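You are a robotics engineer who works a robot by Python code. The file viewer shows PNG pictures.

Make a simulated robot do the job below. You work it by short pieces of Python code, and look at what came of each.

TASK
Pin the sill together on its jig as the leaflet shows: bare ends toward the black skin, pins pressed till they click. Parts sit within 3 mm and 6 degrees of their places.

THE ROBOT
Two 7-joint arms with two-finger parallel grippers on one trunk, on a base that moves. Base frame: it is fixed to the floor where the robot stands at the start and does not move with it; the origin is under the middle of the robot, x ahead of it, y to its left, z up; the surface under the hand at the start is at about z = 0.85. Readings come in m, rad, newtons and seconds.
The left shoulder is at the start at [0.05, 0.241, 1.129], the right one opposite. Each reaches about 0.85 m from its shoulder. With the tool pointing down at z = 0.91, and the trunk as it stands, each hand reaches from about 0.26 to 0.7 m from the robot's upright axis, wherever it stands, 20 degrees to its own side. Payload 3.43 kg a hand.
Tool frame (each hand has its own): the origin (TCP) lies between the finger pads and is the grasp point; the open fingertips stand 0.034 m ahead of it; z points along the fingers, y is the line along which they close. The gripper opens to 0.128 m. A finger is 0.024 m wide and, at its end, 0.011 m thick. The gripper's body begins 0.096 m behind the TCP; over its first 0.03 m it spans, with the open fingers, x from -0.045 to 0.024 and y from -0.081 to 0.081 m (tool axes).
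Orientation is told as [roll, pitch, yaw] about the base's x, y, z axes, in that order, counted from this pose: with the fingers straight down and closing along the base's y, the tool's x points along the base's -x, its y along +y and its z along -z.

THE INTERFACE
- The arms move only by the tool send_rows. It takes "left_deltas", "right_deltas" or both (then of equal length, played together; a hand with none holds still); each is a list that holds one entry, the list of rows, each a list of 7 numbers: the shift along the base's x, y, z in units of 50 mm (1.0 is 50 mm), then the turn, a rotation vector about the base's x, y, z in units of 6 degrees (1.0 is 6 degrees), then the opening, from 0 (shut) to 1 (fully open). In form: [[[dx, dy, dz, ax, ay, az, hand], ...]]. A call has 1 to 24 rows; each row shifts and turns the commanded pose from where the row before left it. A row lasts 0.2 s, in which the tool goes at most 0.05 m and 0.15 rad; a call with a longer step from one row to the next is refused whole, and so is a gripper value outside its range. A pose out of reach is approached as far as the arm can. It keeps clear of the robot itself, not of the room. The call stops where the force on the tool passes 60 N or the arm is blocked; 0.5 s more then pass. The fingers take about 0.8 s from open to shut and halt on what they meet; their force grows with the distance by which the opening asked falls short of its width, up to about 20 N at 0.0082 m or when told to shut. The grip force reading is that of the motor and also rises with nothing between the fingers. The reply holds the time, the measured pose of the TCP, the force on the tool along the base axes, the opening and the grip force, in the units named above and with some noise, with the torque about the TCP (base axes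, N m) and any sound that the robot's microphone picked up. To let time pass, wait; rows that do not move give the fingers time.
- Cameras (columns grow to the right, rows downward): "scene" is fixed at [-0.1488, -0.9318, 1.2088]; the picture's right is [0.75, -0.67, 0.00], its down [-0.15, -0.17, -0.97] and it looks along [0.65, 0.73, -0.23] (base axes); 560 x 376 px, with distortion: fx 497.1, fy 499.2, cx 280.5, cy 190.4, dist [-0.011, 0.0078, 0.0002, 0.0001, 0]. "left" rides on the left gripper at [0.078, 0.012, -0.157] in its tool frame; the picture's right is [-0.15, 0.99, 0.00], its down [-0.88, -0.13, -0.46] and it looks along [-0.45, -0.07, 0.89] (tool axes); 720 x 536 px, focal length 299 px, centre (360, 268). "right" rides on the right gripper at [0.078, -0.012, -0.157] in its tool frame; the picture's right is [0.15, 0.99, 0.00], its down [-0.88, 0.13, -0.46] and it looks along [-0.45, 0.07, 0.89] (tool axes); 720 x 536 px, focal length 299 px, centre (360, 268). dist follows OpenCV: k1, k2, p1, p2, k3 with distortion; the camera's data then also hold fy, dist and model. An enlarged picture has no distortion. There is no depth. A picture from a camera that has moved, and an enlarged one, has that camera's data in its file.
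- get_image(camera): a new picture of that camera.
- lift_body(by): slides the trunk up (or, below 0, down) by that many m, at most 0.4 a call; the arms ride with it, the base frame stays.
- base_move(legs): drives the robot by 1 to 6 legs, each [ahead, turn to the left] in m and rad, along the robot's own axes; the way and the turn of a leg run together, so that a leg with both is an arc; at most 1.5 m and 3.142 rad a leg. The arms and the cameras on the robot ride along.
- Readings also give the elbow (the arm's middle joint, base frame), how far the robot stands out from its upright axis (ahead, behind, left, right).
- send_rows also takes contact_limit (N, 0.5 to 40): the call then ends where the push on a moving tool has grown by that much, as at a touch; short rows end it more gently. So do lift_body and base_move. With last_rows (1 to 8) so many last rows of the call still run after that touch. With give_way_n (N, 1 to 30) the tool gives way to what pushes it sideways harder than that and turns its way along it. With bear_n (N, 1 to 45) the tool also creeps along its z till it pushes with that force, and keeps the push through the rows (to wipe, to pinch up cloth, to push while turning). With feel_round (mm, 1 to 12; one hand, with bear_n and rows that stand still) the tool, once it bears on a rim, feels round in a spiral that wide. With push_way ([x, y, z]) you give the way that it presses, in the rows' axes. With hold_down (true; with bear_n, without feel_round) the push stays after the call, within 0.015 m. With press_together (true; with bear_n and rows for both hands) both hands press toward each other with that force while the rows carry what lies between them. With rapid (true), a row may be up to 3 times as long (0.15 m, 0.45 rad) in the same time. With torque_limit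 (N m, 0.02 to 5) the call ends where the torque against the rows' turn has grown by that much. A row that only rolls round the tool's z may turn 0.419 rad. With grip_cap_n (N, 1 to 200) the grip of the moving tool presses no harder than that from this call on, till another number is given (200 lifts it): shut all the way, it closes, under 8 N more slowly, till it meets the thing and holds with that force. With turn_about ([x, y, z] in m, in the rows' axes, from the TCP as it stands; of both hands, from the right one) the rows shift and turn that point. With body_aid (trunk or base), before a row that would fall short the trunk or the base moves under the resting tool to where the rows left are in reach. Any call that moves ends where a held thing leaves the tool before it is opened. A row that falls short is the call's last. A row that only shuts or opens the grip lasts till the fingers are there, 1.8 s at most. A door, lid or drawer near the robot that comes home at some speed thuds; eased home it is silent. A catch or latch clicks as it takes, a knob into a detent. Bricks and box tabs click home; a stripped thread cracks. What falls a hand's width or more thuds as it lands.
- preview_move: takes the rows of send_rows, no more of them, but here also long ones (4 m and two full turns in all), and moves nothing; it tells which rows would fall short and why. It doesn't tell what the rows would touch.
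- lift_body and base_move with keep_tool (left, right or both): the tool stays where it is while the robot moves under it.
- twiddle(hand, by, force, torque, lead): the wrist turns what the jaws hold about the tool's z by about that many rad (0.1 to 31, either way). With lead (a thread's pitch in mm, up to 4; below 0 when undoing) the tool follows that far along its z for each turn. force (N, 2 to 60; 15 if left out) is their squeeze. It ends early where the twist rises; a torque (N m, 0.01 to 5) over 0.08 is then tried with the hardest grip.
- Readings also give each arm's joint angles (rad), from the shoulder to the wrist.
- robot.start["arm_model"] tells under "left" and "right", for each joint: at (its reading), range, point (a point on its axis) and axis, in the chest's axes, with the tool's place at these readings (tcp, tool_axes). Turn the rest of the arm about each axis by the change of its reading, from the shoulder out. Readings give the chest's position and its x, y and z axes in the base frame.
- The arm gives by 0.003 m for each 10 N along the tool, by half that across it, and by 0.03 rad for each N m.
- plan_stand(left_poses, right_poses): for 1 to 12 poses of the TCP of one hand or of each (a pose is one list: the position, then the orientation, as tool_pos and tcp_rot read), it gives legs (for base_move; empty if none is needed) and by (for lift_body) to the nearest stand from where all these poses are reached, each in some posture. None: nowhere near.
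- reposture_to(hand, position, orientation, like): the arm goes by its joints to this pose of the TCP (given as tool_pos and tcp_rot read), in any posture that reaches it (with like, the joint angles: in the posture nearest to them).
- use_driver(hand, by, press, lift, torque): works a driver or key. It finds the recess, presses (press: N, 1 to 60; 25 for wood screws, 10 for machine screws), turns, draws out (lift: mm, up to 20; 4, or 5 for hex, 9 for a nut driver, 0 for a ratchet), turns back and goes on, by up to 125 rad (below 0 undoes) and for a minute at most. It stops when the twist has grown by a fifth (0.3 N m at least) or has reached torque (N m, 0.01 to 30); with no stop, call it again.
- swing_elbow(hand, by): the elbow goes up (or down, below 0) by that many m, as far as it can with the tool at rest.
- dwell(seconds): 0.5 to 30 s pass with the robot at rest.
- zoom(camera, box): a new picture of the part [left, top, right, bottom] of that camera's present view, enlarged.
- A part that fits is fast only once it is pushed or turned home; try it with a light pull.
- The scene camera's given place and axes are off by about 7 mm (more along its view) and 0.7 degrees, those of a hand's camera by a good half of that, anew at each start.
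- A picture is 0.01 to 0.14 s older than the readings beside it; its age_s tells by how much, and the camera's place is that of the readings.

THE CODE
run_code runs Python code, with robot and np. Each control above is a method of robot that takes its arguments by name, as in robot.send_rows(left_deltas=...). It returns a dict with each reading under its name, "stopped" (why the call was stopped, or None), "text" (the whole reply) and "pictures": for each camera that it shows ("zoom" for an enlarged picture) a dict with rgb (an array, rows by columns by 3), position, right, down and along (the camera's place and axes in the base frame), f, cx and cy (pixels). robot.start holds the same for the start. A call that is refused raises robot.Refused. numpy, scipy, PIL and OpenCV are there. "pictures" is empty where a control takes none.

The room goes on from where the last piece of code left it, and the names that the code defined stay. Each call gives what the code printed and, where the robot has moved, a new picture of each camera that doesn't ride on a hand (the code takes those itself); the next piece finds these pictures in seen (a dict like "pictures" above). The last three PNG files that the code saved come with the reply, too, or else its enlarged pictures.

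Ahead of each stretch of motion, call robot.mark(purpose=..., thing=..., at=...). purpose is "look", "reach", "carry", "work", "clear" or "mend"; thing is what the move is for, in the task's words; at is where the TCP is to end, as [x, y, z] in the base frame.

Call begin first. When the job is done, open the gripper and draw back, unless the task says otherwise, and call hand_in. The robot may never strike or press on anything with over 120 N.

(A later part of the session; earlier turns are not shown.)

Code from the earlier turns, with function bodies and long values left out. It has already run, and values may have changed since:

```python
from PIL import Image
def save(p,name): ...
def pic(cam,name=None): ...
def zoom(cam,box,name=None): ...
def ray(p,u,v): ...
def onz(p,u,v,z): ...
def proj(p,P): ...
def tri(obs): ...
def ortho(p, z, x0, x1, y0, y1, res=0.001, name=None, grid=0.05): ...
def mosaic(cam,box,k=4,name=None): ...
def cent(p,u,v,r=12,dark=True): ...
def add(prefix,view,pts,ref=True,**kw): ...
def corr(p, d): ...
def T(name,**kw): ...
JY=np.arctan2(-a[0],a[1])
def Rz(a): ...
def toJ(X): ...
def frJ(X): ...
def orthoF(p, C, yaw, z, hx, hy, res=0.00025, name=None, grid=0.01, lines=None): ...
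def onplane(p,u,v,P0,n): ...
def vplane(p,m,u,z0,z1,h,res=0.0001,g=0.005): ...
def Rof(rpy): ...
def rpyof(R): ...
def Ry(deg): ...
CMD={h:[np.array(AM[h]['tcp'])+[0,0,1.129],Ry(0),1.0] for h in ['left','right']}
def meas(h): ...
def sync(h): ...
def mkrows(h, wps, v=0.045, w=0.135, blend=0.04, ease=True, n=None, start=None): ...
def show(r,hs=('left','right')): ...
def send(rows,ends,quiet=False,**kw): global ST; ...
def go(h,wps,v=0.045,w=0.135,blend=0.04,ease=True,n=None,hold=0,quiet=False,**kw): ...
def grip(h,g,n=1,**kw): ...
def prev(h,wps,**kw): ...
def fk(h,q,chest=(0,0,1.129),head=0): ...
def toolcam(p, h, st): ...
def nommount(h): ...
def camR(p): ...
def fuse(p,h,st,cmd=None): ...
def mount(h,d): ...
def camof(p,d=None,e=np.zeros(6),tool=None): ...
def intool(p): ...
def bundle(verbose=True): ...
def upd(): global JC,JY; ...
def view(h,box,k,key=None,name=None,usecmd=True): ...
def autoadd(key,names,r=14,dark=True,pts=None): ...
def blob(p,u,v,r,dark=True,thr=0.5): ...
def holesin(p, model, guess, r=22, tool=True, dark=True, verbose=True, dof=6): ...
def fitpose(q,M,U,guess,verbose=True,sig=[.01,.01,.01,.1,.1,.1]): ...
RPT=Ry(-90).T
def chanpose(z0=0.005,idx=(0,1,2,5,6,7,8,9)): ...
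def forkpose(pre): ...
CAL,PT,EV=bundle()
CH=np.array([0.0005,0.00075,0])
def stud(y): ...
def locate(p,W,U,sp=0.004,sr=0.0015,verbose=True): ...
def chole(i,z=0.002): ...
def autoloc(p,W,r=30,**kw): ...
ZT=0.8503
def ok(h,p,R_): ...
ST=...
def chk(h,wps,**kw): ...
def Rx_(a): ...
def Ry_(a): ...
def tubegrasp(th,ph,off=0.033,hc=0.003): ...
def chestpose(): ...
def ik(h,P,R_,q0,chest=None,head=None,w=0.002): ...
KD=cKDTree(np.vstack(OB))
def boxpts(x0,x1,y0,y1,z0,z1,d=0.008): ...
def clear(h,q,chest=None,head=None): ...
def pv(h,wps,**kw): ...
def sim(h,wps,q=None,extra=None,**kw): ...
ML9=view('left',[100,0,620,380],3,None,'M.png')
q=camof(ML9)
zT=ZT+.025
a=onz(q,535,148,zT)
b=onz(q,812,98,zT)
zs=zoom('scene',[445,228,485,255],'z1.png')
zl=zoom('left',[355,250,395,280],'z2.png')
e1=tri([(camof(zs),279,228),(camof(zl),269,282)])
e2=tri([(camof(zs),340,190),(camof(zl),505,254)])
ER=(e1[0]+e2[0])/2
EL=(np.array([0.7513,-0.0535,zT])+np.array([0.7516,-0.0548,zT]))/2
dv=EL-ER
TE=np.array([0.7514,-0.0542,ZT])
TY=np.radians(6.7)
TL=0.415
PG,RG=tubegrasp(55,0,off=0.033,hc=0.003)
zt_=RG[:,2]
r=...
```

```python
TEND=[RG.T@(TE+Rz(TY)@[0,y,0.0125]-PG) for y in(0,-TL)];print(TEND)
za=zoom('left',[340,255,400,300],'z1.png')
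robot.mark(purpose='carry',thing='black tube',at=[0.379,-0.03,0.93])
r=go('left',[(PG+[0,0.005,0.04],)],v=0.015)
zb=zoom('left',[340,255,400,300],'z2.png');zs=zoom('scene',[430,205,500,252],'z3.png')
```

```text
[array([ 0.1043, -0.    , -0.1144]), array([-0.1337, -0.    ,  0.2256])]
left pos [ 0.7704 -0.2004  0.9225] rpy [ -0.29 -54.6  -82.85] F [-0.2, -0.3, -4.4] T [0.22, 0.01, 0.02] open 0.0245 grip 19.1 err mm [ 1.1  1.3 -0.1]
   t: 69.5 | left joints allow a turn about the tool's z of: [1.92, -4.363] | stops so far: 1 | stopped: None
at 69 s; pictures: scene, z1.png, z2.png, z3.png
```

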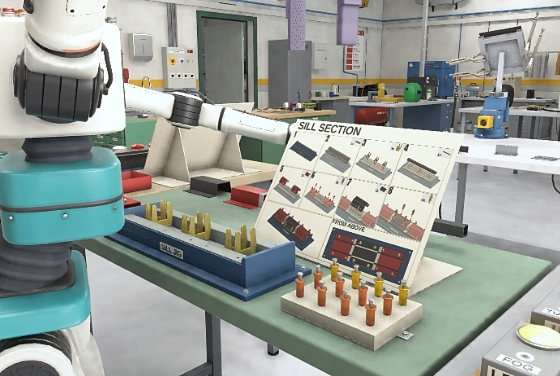

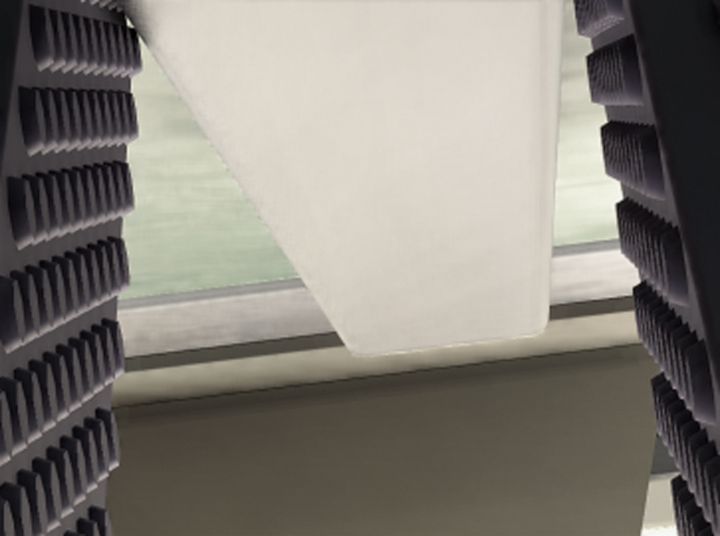

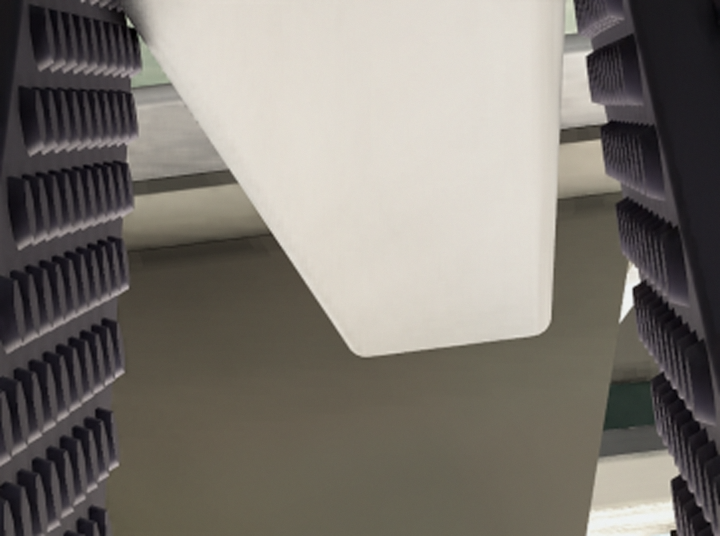

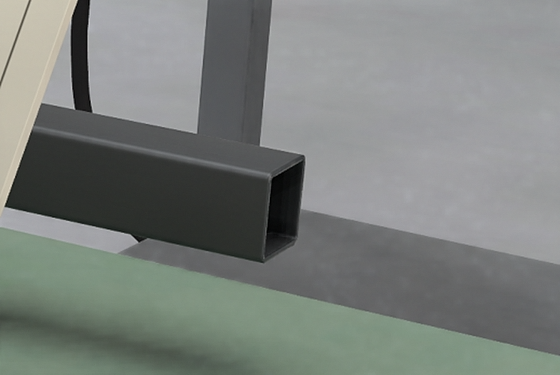

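```python
RT=Rz(JY)@Rx_(-55)@Ry(-90)
tc=(TEND[0]+TEND[1])/2   # tube centre in the tool frame
ZTUBE=0.877+0.0205+0.0125
PP=frJ([0.0005,0.0007,0]);PP[2]=ZTUBE;PP=PP-RT@tc;print('place',PP)
def tubeclear(P,R_):
    pts=P+np.linspace(TEND[0],TEND[1],80)@R_.T;return round(KD.query(pts)[0].min()-0.018,3)
wp=[([0.762,-0.115,0.99],),([0.755,-0.09,1.195],),([0.60,-0.06,1.195],),([0.47,-0.04,1.03],RT)]
qq=sim('left',wp,extra=tubeclear,v=0.04,blend=0.05)
hd=chestpose()[1];fw=np.array([np.cos(hd),np.sin(hd),0])
for back in[0,0.03,0.045,0.06]:
    print(back,end=' ');pv('left',wp+[(PP+fw*back+[0,0,0.07],),(PP+fw*back-[0,0,0.003],)],blend=0.02)
Image.new('RGB',(8,8)).save('n.png')
```

```text
place [ 0.3781 -0.0294  0.9298]
[ 0.768 -0.188  0.933] [ 1.33  0.38 -1.57  0.85  2.33 -0.71 -1.15] 0.0 [0.035, 0.074, 0.261, 0.059] 0.051
[ 0.766 -0.16   0.955] [ 1.37  0.49 -1.58  0.98  2.32 -0.72 -1.1 ] 0.0 [0.028, 0.089, 0.294, 0.074] 0.06
[ 0.763 -0.133  0.98 ] [ 1.41  0.59 -1.59  1.09  2.31 -0.73 -1.05] 0.0 [0.026, 0.11, 0.325, 0.095] 0.07
[ 0.761 -0.116  1.011] [ 1.47  0.66 -1.6   1.16  2.3  -0.76 -1.  ] 0.0 [0.026, 0.129, 0.347, 0.114] 0.082
[ 0.76  -0.108  1.048] [ 1.55  0.69 -1.6   1.2   2.3  -0.81 -0.94] 0.0 [0.033, 0.145, 0.36, 0.13] 0.091
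[ 0.759 -0.103  1.086] [ 1.62  0.7  -1.6   1.22  2.29 -0.86 -0.89] 0.0 [0.029, 0.165, 0.369, 0.15] 0.071
[ 0.757 -0.099  1.125] [ 1.69  0.71 -1.6   1.21  2.3  -0.91 -0.84] 0.0 [0.029, 0.19, 0.377, 0.175] 0.056
[ 0.755 -0.094  1.162] [ 1.76  0.71 -1.59  1.2   2.3  -0.97 -0.8 ] 0.0 [0.034, 0.217, 0.384, 0.202] 0.057
[ 0.74  -0.088  1.186] [ 1.81  0.75 -1.59  1.27  2.29 -0.98 -0.74] 0.0 [0.042, 0.235, 0.399, 0.22] 0.057
[ 0.71  -0.081  1.195] [ 1.85  0.83 -1.61  1.42  2.27 -0.95 -0.65] 0.0 [0.049, 0.244, 0.422, 0.229] 0.047
[ 0.672 -0.074  1.195] [ 1.89  0.92 -1.62  1.62  2.22 -0.9  -0.54] 0.0 [0.049, 0.251, 0.442, 0.236] 0.04
[ 0.635 -0.067  1.194] [ 1.93  1.   -1.64  1.79  2.18 -0.86 -0.44] 0.0 [0.048, 0.261, 0.454, 0.246] 0.04
[ 0.602 -0.061  1.184] [ 1.95  1.07 -1.66  1.94  2.12 -0.81 -0.36] 0.0 [0.047, 0.266, 0.46, 0.251] 0.046
[ 0.574 -0.056  1.162] [ 1.94  1.13 -1.69  2.07  2.06 -0.75 -0.31] 0.0 [0.057, 0.265, 0.463, 0.25] 0.059
[ 0.55  -0.052  1.131] [ 1.91  1.19 -1.73  2.18  1.98 -0.68 -0.27] 0.0 [0.063, 0.262, 0.464, 0.247] 0.066
[ 0.526 -0.049  1.101] [ 1.87  1.23 -1.78  2.28  1.88 -0.61 -0.23] 0.0 [0.069, 0.263, 0.464, 0.248] 0.074
[ 0.502 -0.045  1.071] [ 1.82  1.27 -1.84  2.37  1.74 -0.54 -0.17] 0.0 [0.076, 0.267, 0.464, 0.252] 0.081
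[ 0.481 -0.042  1.044] [ 1.77  1.3  -1.9   2.44  1.58 -0.48 -0.1 ] 0.0 [0.081, 0.272, 0.464, 0.257] 0.088
[ 0.47 -0.04  1.03] [ 1.73  1.3  -1.92  2.46  1.48 -0.46 -0.05] 0.0 [0.084, 0.275, 0.464, 0.26] 0.091
0 left hand would fall short: row 20, 21, 22 (row 20: joint 4 at its end (1 is at the shoulder); short by 0.013 m and 0.0 rad; the last pose is in reach with the trunk moved by -0.35 m; with body_aid the robot looks for a place from which the rows are in reach)
0.03 left hand would fall short: row 21, 22 (row 21: joint 4 at its end (1 is at the shoulder); short by 0.023 m and 0.0 rad; another posture of the arm reaches the last pose; with body_aid the robot looks for a place from which the rows are in reach)
0.045 left hand would fall short: row 21, 22 (row 21: joint 4 at its end (1 is at the shoulder); short by 0.01 m and 0.0 rad; another posture of the arm reaches the last pose; with body_aid the robot looks for a place from which the rows are in reach)
0.06 left hand would fall short: row 22 (row 22: joint 4 at its end (1 is at the shoulder); short by 0.018 m and 0.0 rad; another posture of the arm reaches the last pose; with body_aid the robot looks for a place from which the rows are in reach)
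at 69 s; pictures: scene, n.png
```

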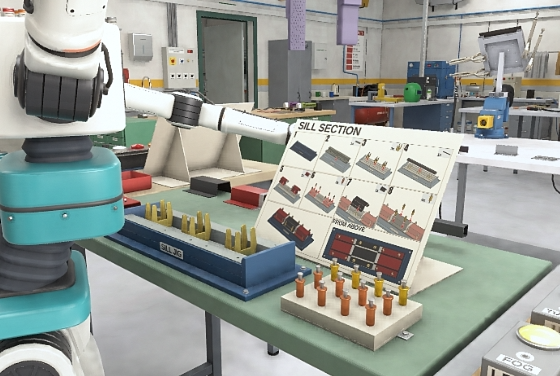

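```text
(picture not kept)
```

```python
wp=[([0.762,-0.115,0.99],),([0.755,-0.09,1.197],),([0.60,-0.07,1.197],),([0.495,-0.062,1.04],RT)]
for back in[0.08,0.09,0.10]:
    print(back,end=' ');pv('left',wp+[(PP+fw*back+[0,0,0.055],),(PP+fw*back-[0,0,0.003],)],blend=0.02)
chk('left',wp,blend=0.05)
r=go('left',wp,v=0.036,blend=0.05)
zb=zoom('left',[340,255,400,300],'z2.png');print(ST['left_joint angles'])
```

```text
0.08 every row is in reach
0.09 every row is in reach
0.1 every row is in reach
left pos [ 0.4941 -0.0622  1.0403] rpy [  0.   -55.23 -86.23] F [-0.4, 1.2, -4.8] T [0.22, 0.05, 0.04] open 0.0245 grip 19.5 err mm [-0.9 -0.2  0.3]
   t: 73.9 | left joints allow a turn about the tool's z of: [2.967, -2.967] | stops so far: 1 | stopped: None
[1.833, 1.18, -2.007, 2.368, 1.527, -0.4, -0.031]
at 74 s; pictures: scene, z2.png
```

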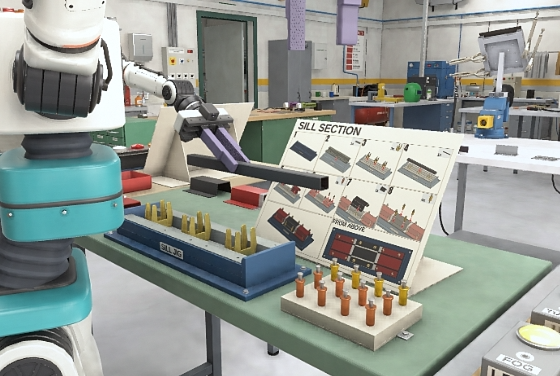

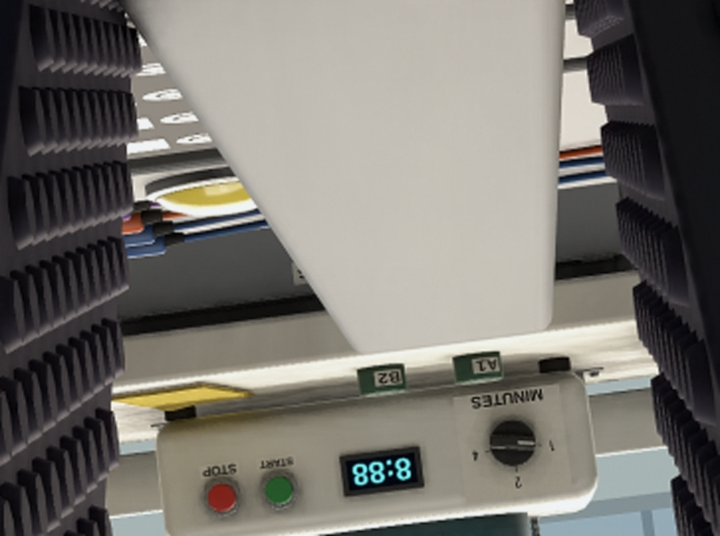

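```python
r=robot.base_move(legs=[[-0.09,0.0]]);ST=r;sync('left');sync('right');show(r);print(r['robot x, y, heading'],r['chest position'])
wp=[(PP+[0,0,0.05],RT)]
chk('left',wp+[(PP-[0,0,0.003],)],blend=0.005)
r=go('left',wp,v=0.025)
ML10=view('left',[160,0,560,340],3,None,'M.png')
MS10=mosaic('scene',[95,170,320,300],5,'M2.png')
MR10=view('right',[420,100,720,290],4,None,'M3.png',usecmd=False)
```

```text
left pos [ 0.4087 -0.0347  1.0415] rpy [  0.17 -55.35 -86.29] F [-0.8, 0.7, -4.1] T [0.22, -0.01, 0.04] open 0.0245 grip 19.8 err mm [0. 0. 0.]
right pos [ 0.2566 -0.4351  1.2841] rpy [  0.     0.   -18.16] F [0.0, 0.6, 0.0] T [-0.04, -0.02, 0.01] open 0.128 grip 0.0 err mm [0. 0. 0.]
   t: 75.3 | stops so far: 1 | stopped: None
[0.0162, 0.0131, -0.318] [0.0168, 0.013, 1.2109]
left pos [ 0.3794 -0.0299  0.9775] rpy [  0.06 -54.83 -86.23] F [0.0, -0.9, -3.2] T [0.21, 0.0, 0.02] open 0.0245 grip 19.9 err mm [ 1.3 -0.5 -2.3]
   t: 77.1 | left joints allow a turn about the tool's z of: [4.363, -2.967] | stops so far: 1 | stopped: None
at 77 s; pictures: scene, M.png, M2.png, M3.png
```

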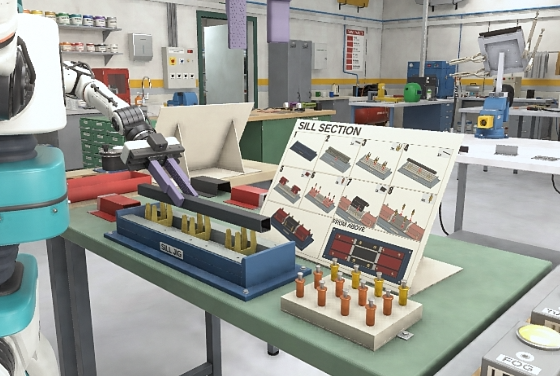

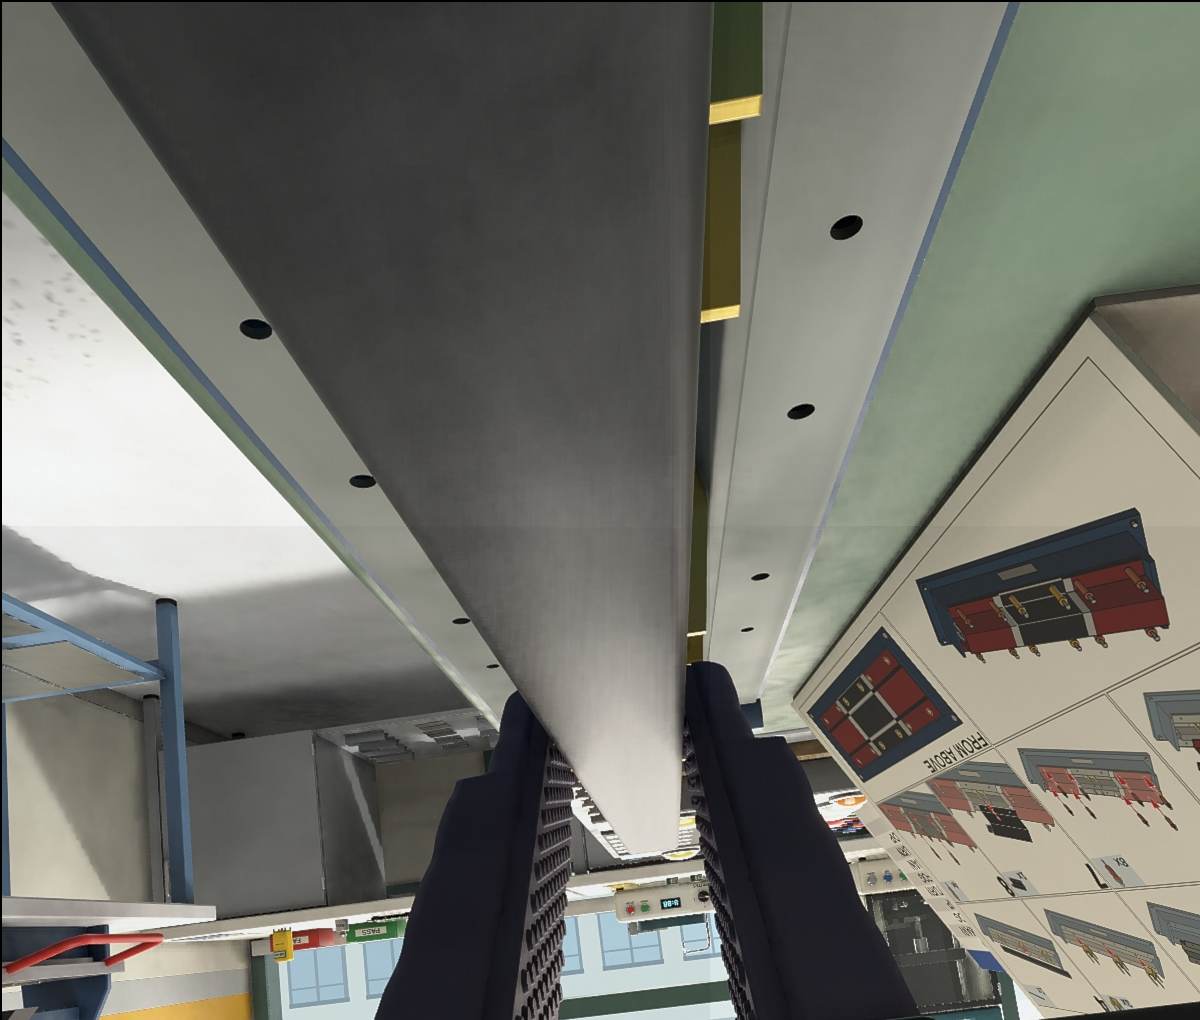

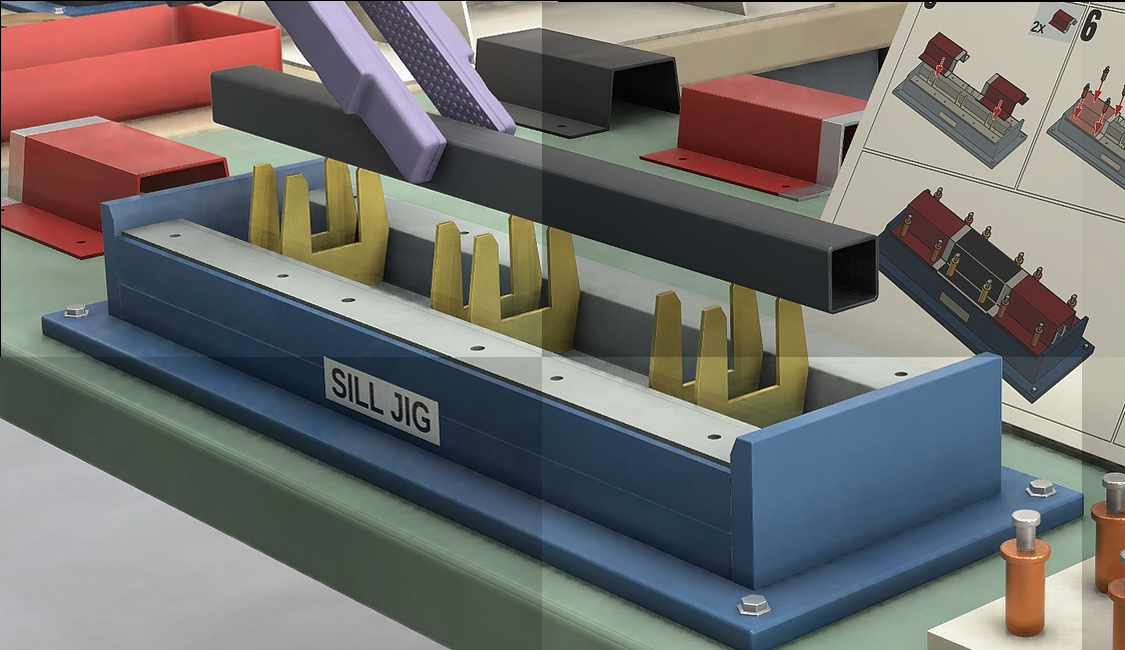

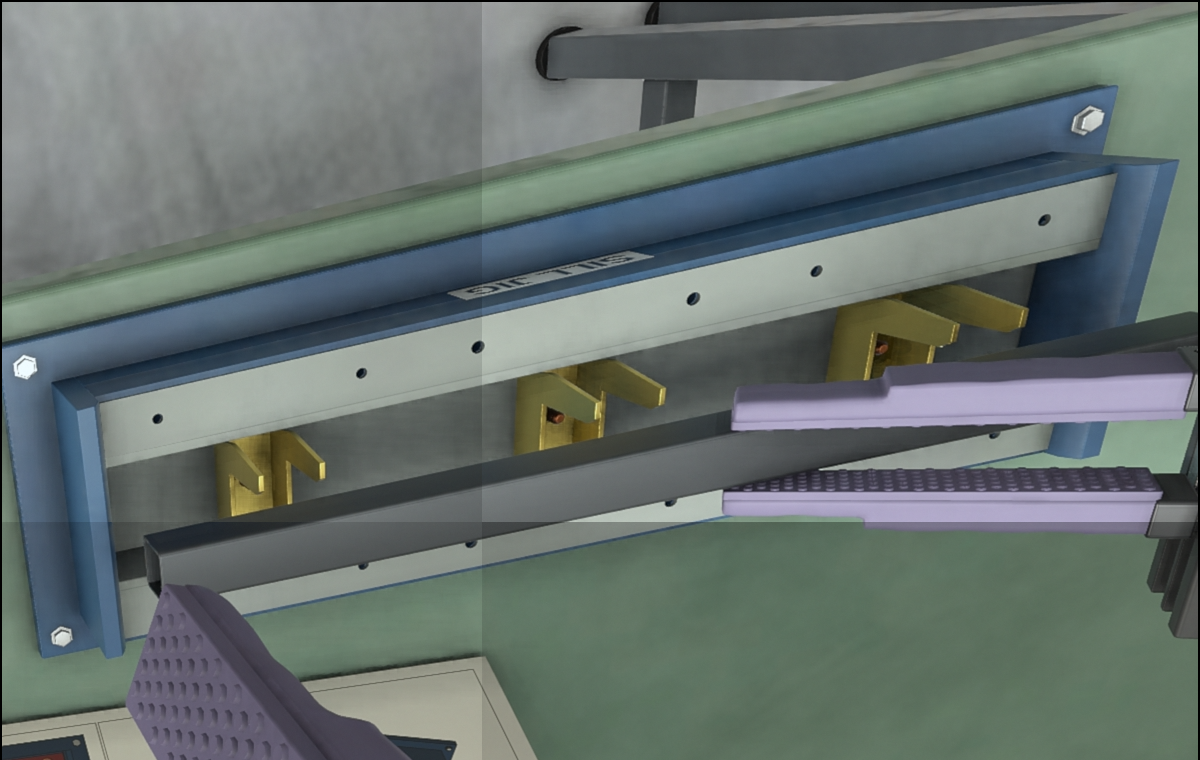

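```python
P,R_=locate(ML10,[chole(i) for i in(4,3,2,10,9,8,7)],[(256,329),(362.5,481.5),(461,621),(846.5,227),(801,411.5),(760,576.5),(747.5,629.5)],sr=0.003)
for t in TEND:print('end by hand',(toJ(P+R_@t))*1000)
Pr,Rr=autoloc(MR10,[chole(i) for i in range(6)],r=16,sr=0.003)
Rq=camof(MR10,tool=(Pr,Rr));Sq=camof(MS10)
for n,s_,r_ in[('R bottom near',(829,312),(144,537)),('R top near',(832,247),(160,554)),('L bottom near',(212,122),(1190,311)),('tipA',(713,308),(260,484)),('tipB',(668,293),(322,471)),('tipC',(484,235),(597,410)),('tipD',(447,224),(662,397)),('tipE',(295,174),(955,334)),('tipF',(262,164),(1024,318)),('finger',(447,145),(733,428))]:
    X,e=tri([(Sq,*s_),(Rq,*r_)]);print(n,toJ(X)*1000,np.abs(e).max())
q=intool(ML10);nrm=RG.T@[0,0,1.];top=TEND[0]+nrm*0.012
for uv in[(250,297),(400,513),(712,10),(700,330),(688,640),(627,853),(678,848)]:print(toJ(P+R_@onplane(q,*uv,top,nrm))*1000)
Image.new('RGB',(8,8)).save('n.png')
```

```text
7 pts; res [-0.3  0.1  0.3 -0.2  0.   0.  -0.1  0.2  0.1 -0.2  0.3  0.1 -0.2 -0.1] e [ 0.3 -0.5 -0.3  0.9 -0.5  1.5] true-cmd [ 1.  -0.8 -1.6] rpy [  0.01 -54.81 -86.02]
end by hand [  1.1313 207.3715  58.7328]
end by hand [   1.9699 -207.6254   57.3603]
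[[157.3, 418.6], [361.0, 372.9], [477.2, 346.8], [692.9, 298.4], [816.0, 271.0], [1044.0, 219.7]]
6 pts; res [ 0.   0.1 -0.  -0.   0.1  0.  -0.1  0.1 -0.1 -0.1  0.  -0.1] e [ 0.7  0.4  0.1 -0.4 -0.2  1.3] true-cmd [ 0.8  0.3 -0.5] rpy [ -0.03   0.03 -18.19]
R bottom near [  -9.2584 -204.9658   43.5412] 1.4
R top near [  -9.6621 -205.6064   67.4667] 1.7
L bottom near [-10.364  209.6441  45.0403] 0.2
tipA [ -18.2485 -151.9733   35.3362] 0.3
tipB [ -17.8463 -125.7013   35.3298] 0.9
tipC [-18.6559 -12.0607  35.6745] 0.8
tipD [-17.8691  14.5508  34.9875] 0.8
tipE [-18.1554 128.1807  36.0349] 0.6
tipF [-18.7219 154.1771  36.1315] 0.4
finger [-10.9359  22.3383  65.9894] 1.2
[ -9.5171 183.7961  70.654 ]
[ -9.2821 159.8285  70.5748]
[ 13.121  193.7575  70.6889]
[ 13.1966 175.4829  70.6285]
[ 13.3881 118.1231  70.4388]
[  -9.7458 -182.2331   69.4434]
[  13.5135 -191.3152   69.4153]
at 77 s; pictures: n.png
```

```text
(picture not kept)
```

```python
c=CMD['left'][0]+Rz(JY)@[-0.0011,-0.0003,0]
r=go('left',[(c-[0,0,0.008],),(c-[0,0,0.0495],)],v=0.005,blend=0.004,contact_limit=6)
MS11=mosaic('scene',[95,180,320,300],5,'M2.png')
```

```text
left pos [ 0.3791 -0.0303  0.9308] rpy [ -0.11 -55.12 -86.12] F [-0.5, 0.8, -2.5] T [0.02, 0.03, 0.0] open 0.0245 grip 20.2 err mm [0. 0. 0.]
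   t: 80.3 | left joints allow a turn about the tool's z of: [4.712, -3.142] | stops so far: 1 | stopped in row 12 (left hand): the force on the tool changed by as much as was asked; the commanded pose now lies on the row's line, as far along as the tool got | stopped: stopped in row 12 (left hand): the force on the tool changed by as much as was asked; the commanded pose now lies on the row's line, as far along as the tool got
at 80 s; pictures: scene, M2.png
```

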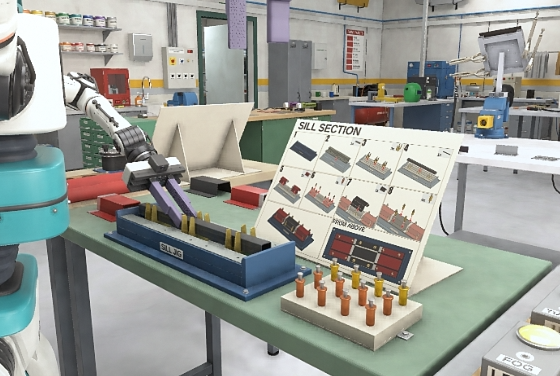

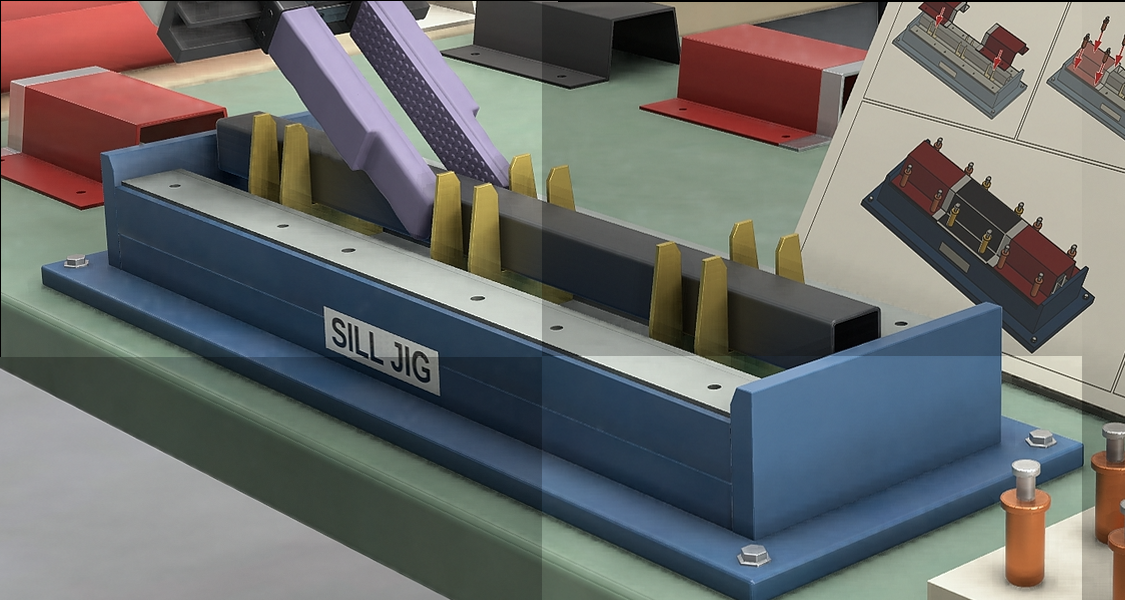

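```python
CMD['left'][0]=np.array([c[0]+0.0008,c[1]-0.0004,0.9306]);CMD['left'][1]=RT
def skinpose(a,b,sx):
    d=a-b;yw=np.arctan2(-d[0],d[1]);return (a+b)/2-Rz(yw)@[sx*0.047,0,0],np.degrees(yw)
K1,k1=skinpose(PT['r1h0'],PT['r1h1'],1);print(K1,k1)
c=CMD['left'][0];zt_=RT[:,2]
CMD['left'][2]=0.26
wp=[(c+Rz(JY)@[0,0.025,0.05],None,0.26),([0.43,0.13,1.0],Rz(JY)@Rx_(-28)@Ry(-90),0.5),([K1[0],K1[1],0.99],Ry(k1-90),0.6),([K1[0],K1[1],0.945],)]
chk('left',wp+[([K1[0],K1[1],0.894],)],blend=0.03)
robot.mark(purpose='clear',thing='black tube',at=list(wp[0][0]))
r=grip('left',0.26)
robot.mark(purpose='reach',thing='first red skin',at=[K1[0],K1[1],0.894])
r=go('left',wp,blend=0.03)
ML12=view('left',[220,60,520,370],3,None,'M.png')
MS12=mosaic('scene',[95,180,320,300],5,'M2.png')
```

```text
[0.4009 0.3336 0.8529] 3.978472332385409
left pos [ 0.3792 -0.0304  0.9309] rpy [  0.   -55.23 -86.12] F [-0.5, -0.9, 0.9] T [-0.02, 0.03, 0.01] open 0.0337 grip 0.0 err mm [ 1.4 -0.3  0.3]
   t: 81.3 | left_mean force: [-0.07, -0.02, -0.81] | right_mean force: [-0.1, -0.22, -0.26] | left joints allow a turn about the tool's z of: [4.712, -3.142] | stops so far: 1 | stopped: None
left pos [0.4017 0.3352 0.9477] rpy [ -0.11  -0.17 -85.94] F [-0.7, 0.2, 0.4] T [0.01, 0.01, 0.02] open 0.076 grip 0.0 err mm [0.8 1.6 2.7]
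   t: 84.0 | left joints allow a turn about the tool's z of: [2.269, -3.665] | stops so far: 1 | stopped: None
at 84 s; pictures: scene, M.png, M2.png
```

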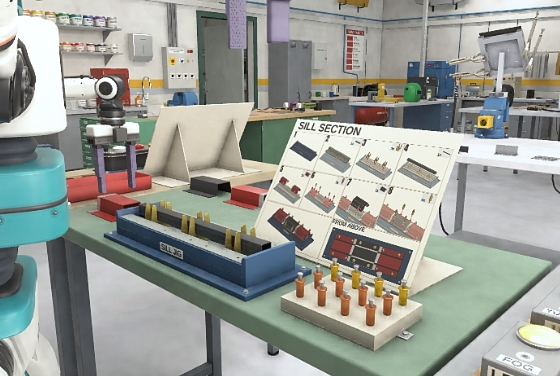

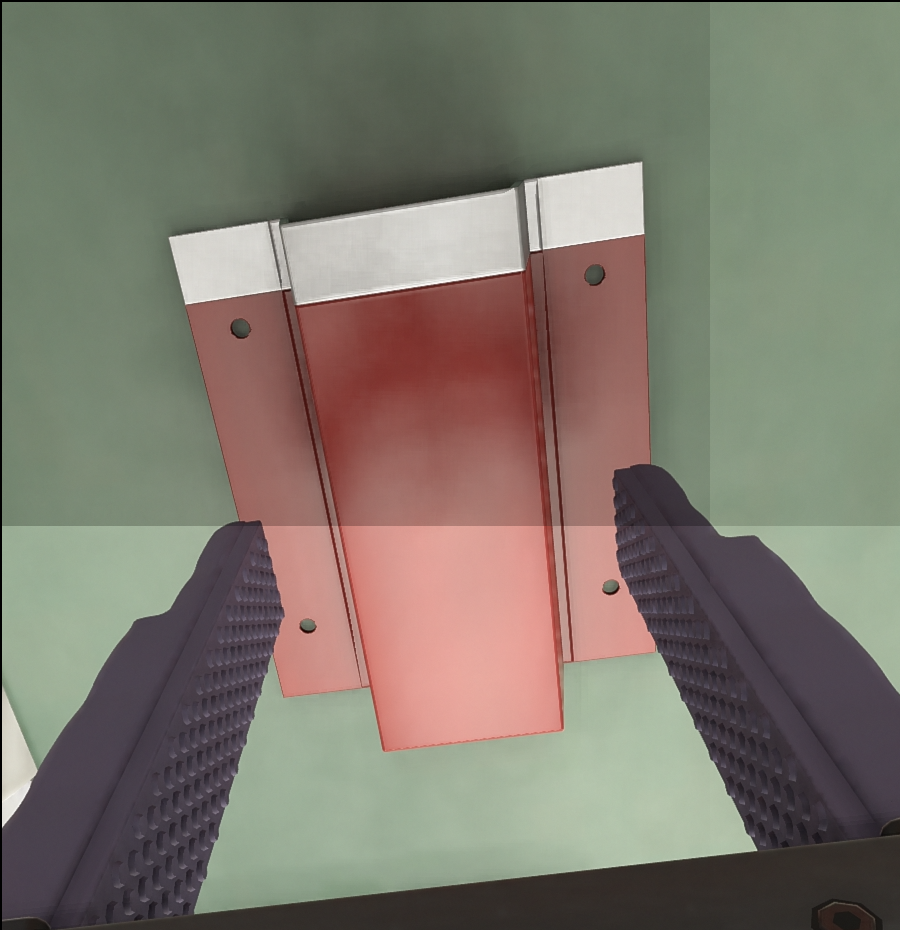

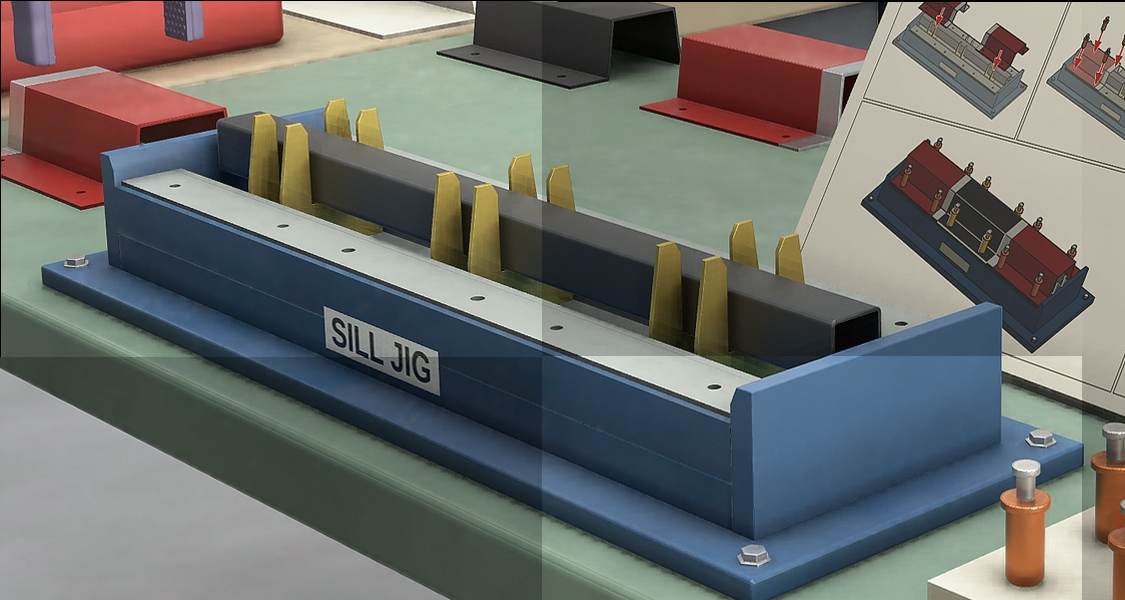

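```python
SK=[(-.047,.045,0),(.047,.045,0),(-.047,-.045,0),(.047,-.045,0)]
t,Rk=fitpose(intool(ML12),SK,[(240.5,328),(594.5,274.5),(307.5,625),(610.5,586.5)],(np.array([0,0,0.094]),RPT),sig=[.01,.01,.01,.004,.004,.1]);print(t*1000)
q=intool(ML12);print('corners',[np.round(Rk.T@(onplane(q,*uv,t,Rk[:,2])-t)*1000,1) for uv in[(169,237),(642,162),(284,697),(655,652)]])
c=CMD['left'][0];Rc=CMD['left'][1]
tg=c+Rc@t+[0,0,0.034+0.007];print(tg)
r=go('left',[([tg[0],tg[1],0.925],),(tg,)],v=0.02,blend=0.01)
r=grip('left',0.0)
ML13=view('left',[220,100,520,370],3,None,'M.png')
```

```text
4 pts res [ 0.  -0.1  0.1  0.   0.1  0.2 -0.2 -0.1] shift mm [-0.68  0.2   1.14] rot deg [-0.08  0.01  0.38]
[-0.6784  0.1952 95.1391]
corners [array([-59.9,  69.3,   0. ]), array([59.9, 69.4,  0. ]), array([-59.8, -69.7,   0. ]), array([ 60., -70.,  -0.])]
[0.4012 0.333  0.8909]
left pos [0.4013 0.3331 0.8912] rpy [ -0.17  -0.06 -85.77] F [0.0, 1.2, 0.1] T [0.02, -0.02, 0.0] open 0.076 grip 0.1 err mm [0.1 0.1 0.3]
   t: 85.4 | left joints allow a turn about the tool's z of: [2.269, -3.665] | stops so far: 1 | stopped: None
left pos [0.4013 0.3327 0.8916] rpy [ -0.06   0.11 -85.83] F [-0.1, -0.3, 0.3] T [-0.07, -0.18, -0.06] open 0.0595 grip 19.9 err mm [ 0.1 -0.3  0.7]
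   t: 86.6 | left_mean force: [-0.55, -0.05, 0.23] | right_mean force: [0.0, 0.05, -0.13] | left joints allow a turn about the tool's z of: [2.269, -3.665] | stops so far: 1 | stopped: None
at 87 s; pictures: scene, M.png
```

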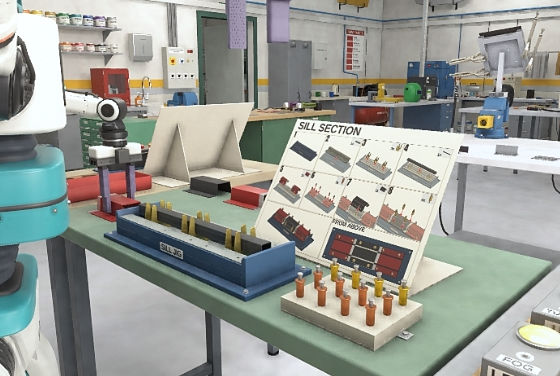

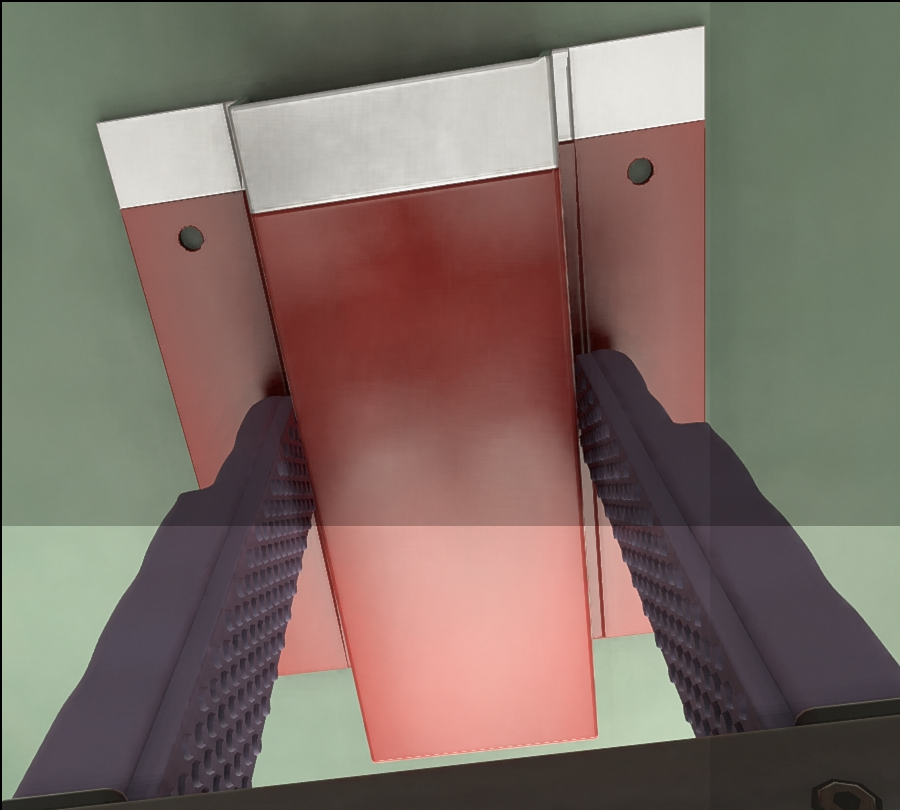

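```python
q=intool(ML13)
t,Rk=fitpose(q,SK[:2]+[(-.06,.0696,0),(.06,.0696,0)],[(191.3,238),(640,171),(97,123),(704.5,27)],(np.array([0,0,0.0385]),RPT),sig=[.01,.01,.01,.003,.003,.1]);print(t*1000)
print([np.round(Rk.T@(onplane(q,*uv,t+Rk[:,2]*0.038,Rk[:,2])-t)*1000,1) for uv in[(373,762),(597,738),(254,213),(557,168)]])
print([np.round(Rk.T@(onplane(q,*uv,t,Rk[:,2])-t)*1000,1) for uv in[(281,675),(346,667),(605,638),(650,633)]])
tk=t
Rp=Rz(JY)@Rk.T;Rp=Ry(np.degrees(rpyof(Rp)[2]))
goal=frJ(CH*[0.7,0.7,0]+[0,-0.14,0.004]);PP=goal-Rp@tk;print(PP,np.degrees(rpyof(Rp)))
c=CMD['left'][0]
wp=[([c[0],c[1],1.0],),([0.435,0.15,1.005],),([PP[0],PP[1],1.0],Rp),([PP[0],PP[1],0.984],)]
chk('left',wp+[(PP-[0,0,0.003],)],blend=0.04)
robot.mark(purpose='carry',thing='first red skin',at=list(PP))
r=go('left',wp,v=0.04,blend=0.04)
ML14=view('left',[220,0,520,370],3,None,'M.png')
MS14=mosaic('scene',[170,180,320,300],5,'M2.png')
```

```text
4 pts res [ 0.6  0.3 -0.2  0.6 -0.2 -0.4 -0.1 -0.5] shift mm [1.78 0.09 2.26] rot deg [ 0.01 -0.01  0.41]
[ 1.7802  0.089  40.7587]
[array([-25.6, -69.3,  38. ]), array([ 25.7, -69.5,  38. ]), array([-25.4,  53.4,  38. ]), array([25.4, 53.3, 38. ])]
[array([-52.7, -70.3,  -0. ]), array([-34.8, -70.1,  -0. ]), array([ 34.4, -70.5,  -0. ]), array([ 46.2, -70.6,  -0. ])]
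[ 0.3911 -0.2248  0.9449] [  0.       0.     -85.7214]
left pos [ 0.3915 -0.2247  0.9842] rpy [ -0.06   0.11 -85.83] F [0.6, 0.2, -4.0] T [0.02, -0.03, 0.01] open 0.0599 grip 20.0 err mm [0.4 0.1 0.2]
   t: 91.4 | left joints allow a turn about the tool's z of: [3.142, -2.967] | stops so far: 1 | stopped: None
at 91 s; pictures: scene, M.png, M2.png
```

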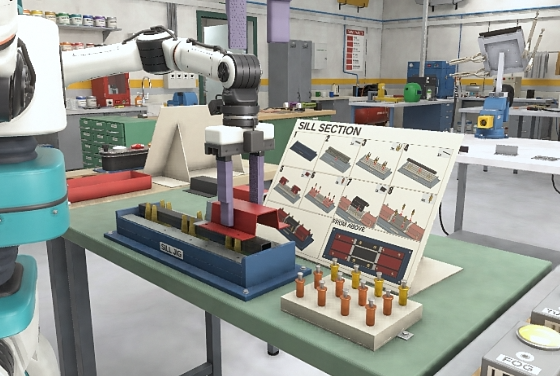

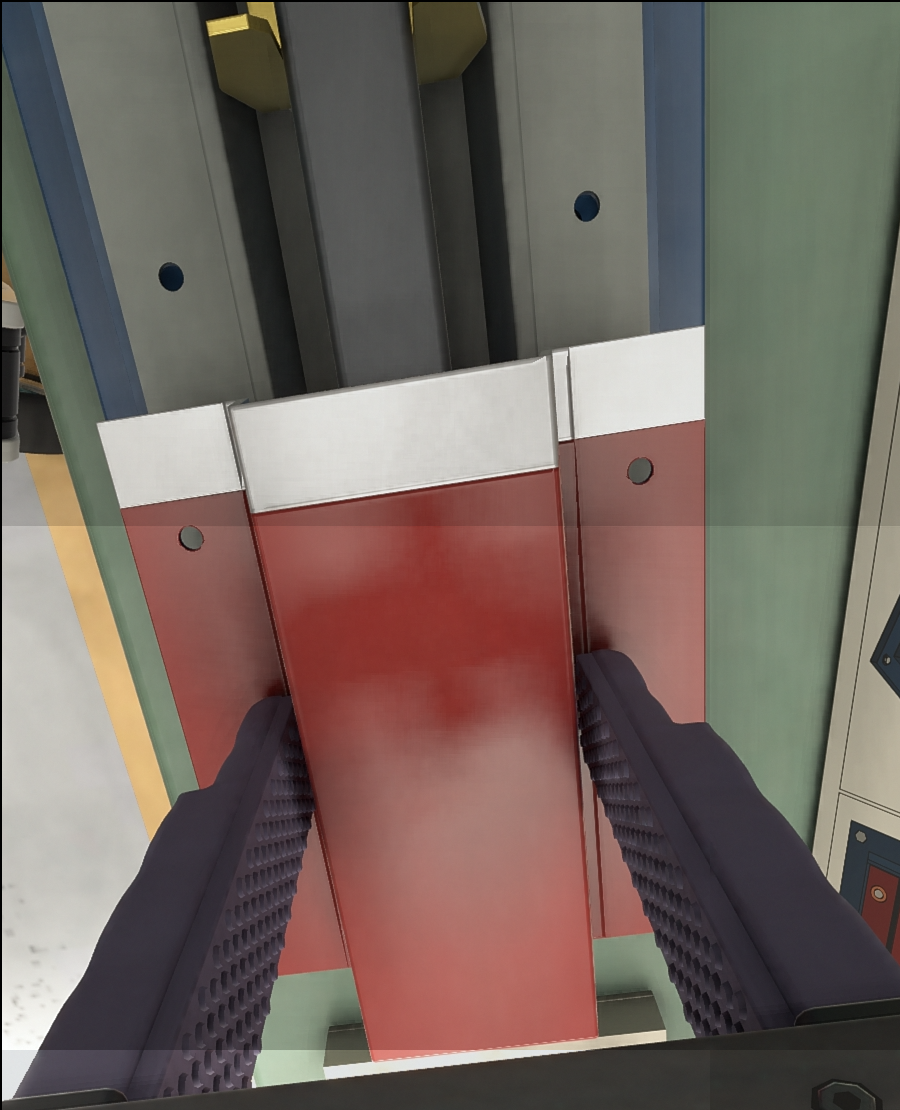

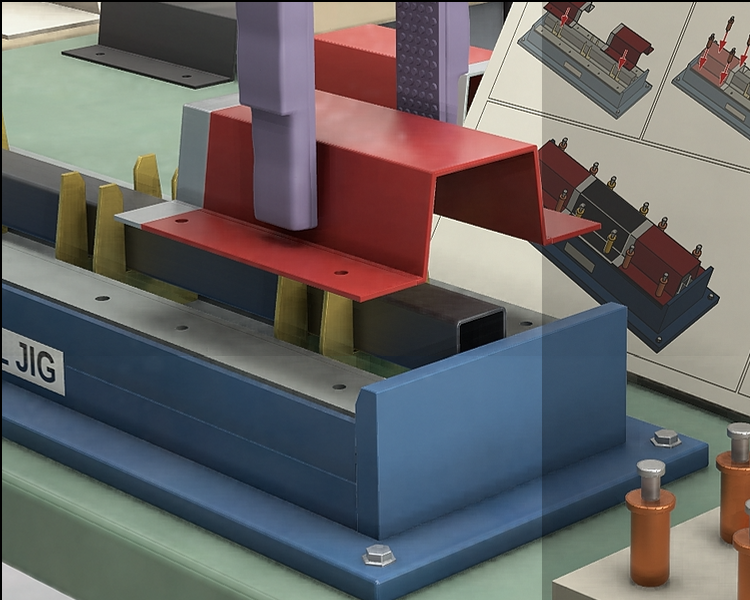

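```python
def skin_err(p,sk_uv,sk_idx,ch_idx,ch_uv,y0,tz,chz=0.002):
    # skin holes (in hand, level) against the channel's holes; returns the skin's centre in the jig frame and its yaw
    P,R_=locate(p,[chole(i,chz) for i in ch_idx],ch_uv,sr=0.002)
    t,Rk=fitpose(intool(p),[SK[i] for i in sk_idx],sk_uv,(np.array([0,0,tz]),RPT),sig=[.01,.01,.01,.002,.002,.1])
    C=toJ(P+R_@t)-[0,y0,0];M=Rz(-JY)@R_@Rk;yw=np.degrees(np.arctan2(M[1,0],M[0,0]))
    print('skin in jig mm',C*1000,'yaw',round(yw,2),'in hand',t*1000);return C,yw
C,yw=skin_err(ML14,[(191.3,538),(640,470.5)],[0,1],[2,8],[blob(ML14,171,276,26),blob(ML14,586,206,26)],-0.14,0.0405)
AIM=np.array([0.0004,0.0005,0.004])
d=Rz(JY)@(AIM-C);print(d*1000)
c=CMD['left'][0]+[d[0],d[1],0];Rn=Rz(np.radians(-yw))@CMD['left'][1]
zseat=c[2]+d[2]
r=go('left',[(c-[0,0,0.005],Rn),([c[0],c[1],zseat+0.003],)],v=0.005,blend=0.003,contact_limit=5)
ML15=view('left',[220,0,520,240],4,None,'M.png')
```

```text
2 pts; res [-0. -0.  0.  0.] e [ 0.8 -0.4  0.  -0.  -0.  -0.2] true-cmd [ 1.3 -0.6  0.1] rpy [ -0.04   0.11 -85.78]
2 pts res [ 0.  0. -0.  0.] shift mm [ 1.97  0.14 -0.03] rot deg [-0.    0.    0.32]
skin in jig mm [ 1.5957  0.1185 43.4233] yaw 0.03 in hand [ 1.9696  0.1365 40.4708]
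[ -1.2188   0.2999 -39.4233]
left pos [ 0.3927 -0.2237  0.948 ] rpy [ -0.06   0.23 -85.83] F [-0.2, 0.7, -4.5] T [-0.02, 0.01, 0.0] open 0.0599 grip 20.5 err mm [2.8 0.8 0.4]
   t: 93.7 | left joints allow a turn about the tool's z of: [3.142, -2.967] | stops so far: 1 | stopped: None
at 94 s; pictures: scene, M.png
```

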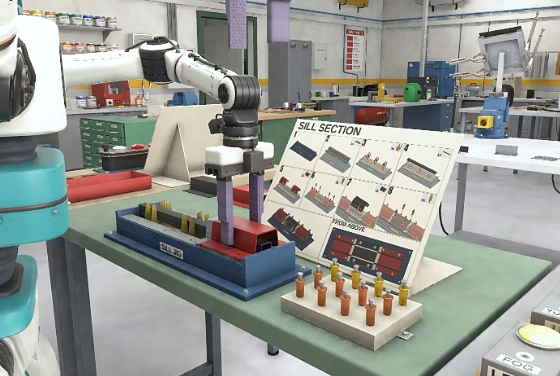

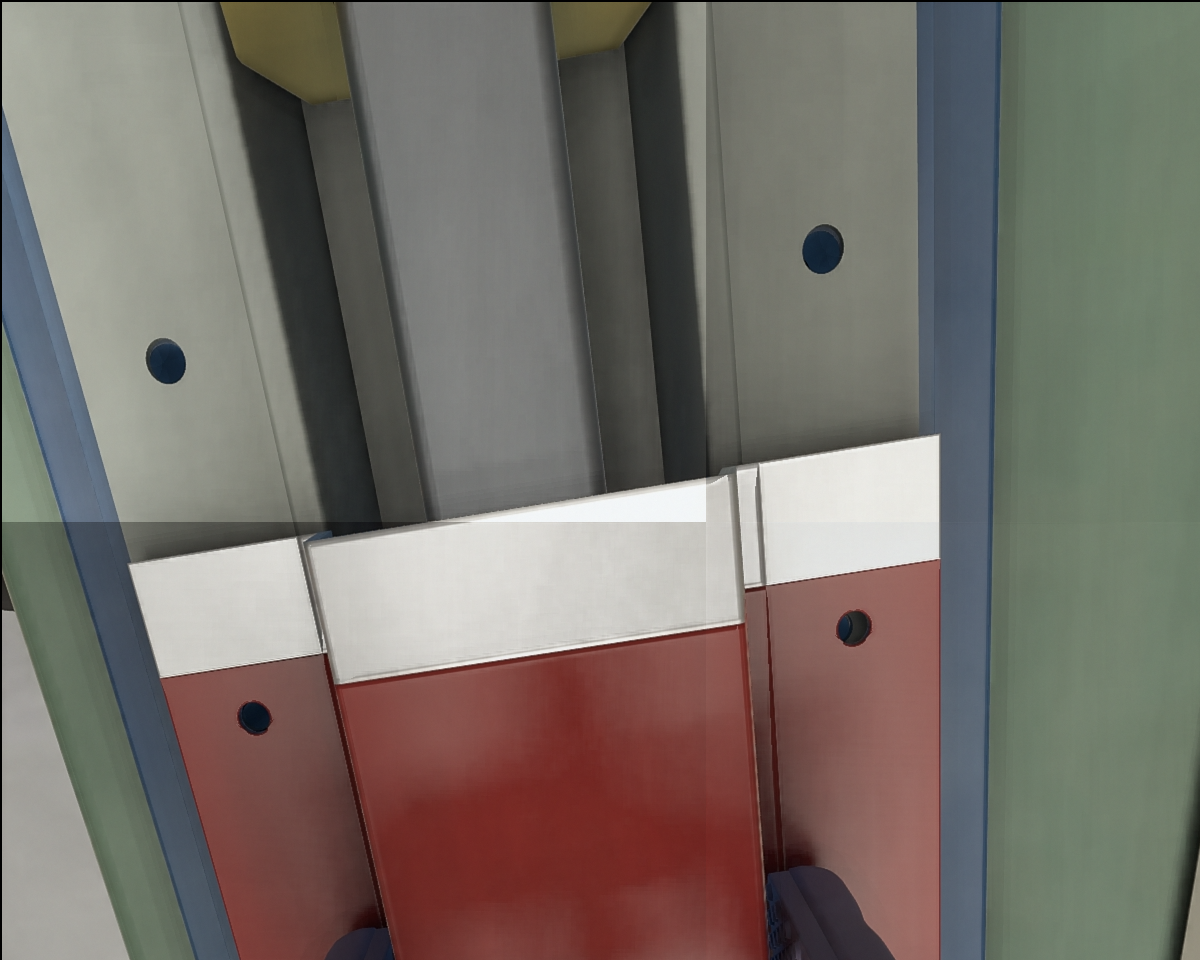

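```python
C,yw=skin_err(ML15,[(254.7,717.5),(853.3,627.5)],[0,1],[2,8],[(165.7,360.7),(823,249)],-0.14,0.0405)
d=Rz(JY)@(AIM-C);print(d*1000)
assert np.abs(d[:2]).max()<0.003
c=CMD['left'][0]+[d[0],d[1],0]
r=go('left',[(c+[0,0,d[2]*0.4],),(c+[0,0,d[2]-0.001],)],v=0.002,blend=0.001,contact_limit=6)
ML16=view('left',[220,0,520,240],4,None,'M.png')
def findholes(p,guess,r=34):return [blob(p,*g,r) for g in guess]
```

```text
2 pts; res [ 0.  0. -0. -0.] e [ 1.  -0.3  0.2  0.  -0.   0.2] true-cmd [2.7 0.1 0.4] rpy [ -0.02   0.24 -85.77]
2 pts res [ 0.  0. -0.  0.] shift mm [ 1.97  0.1  -0.15] rot deg [-0.    0.    0.32]
skin in jig mm [1.9037 1.1894 7.4947] yaw 0.03 in hand [ 1.968   0.1019 40.351 ]
[-1.4537 -0.7894 -3.4947]
left pos [ 0.3896 -0.2252  0.9434] rpy [  0.     0.23 -85.83] F [1.6, -0.2, -3.1] T [-0.04, -0.02, -0.01] open 0.0599 grip 19.7 err mm [1.2 0.1 0.3]
   t: 95.2 | left joints allow a turn about the tool's z of: [3.142, -2.793] | stops so far: 1 | stopped: None
at 95 s; pictures: scene, M.png
```

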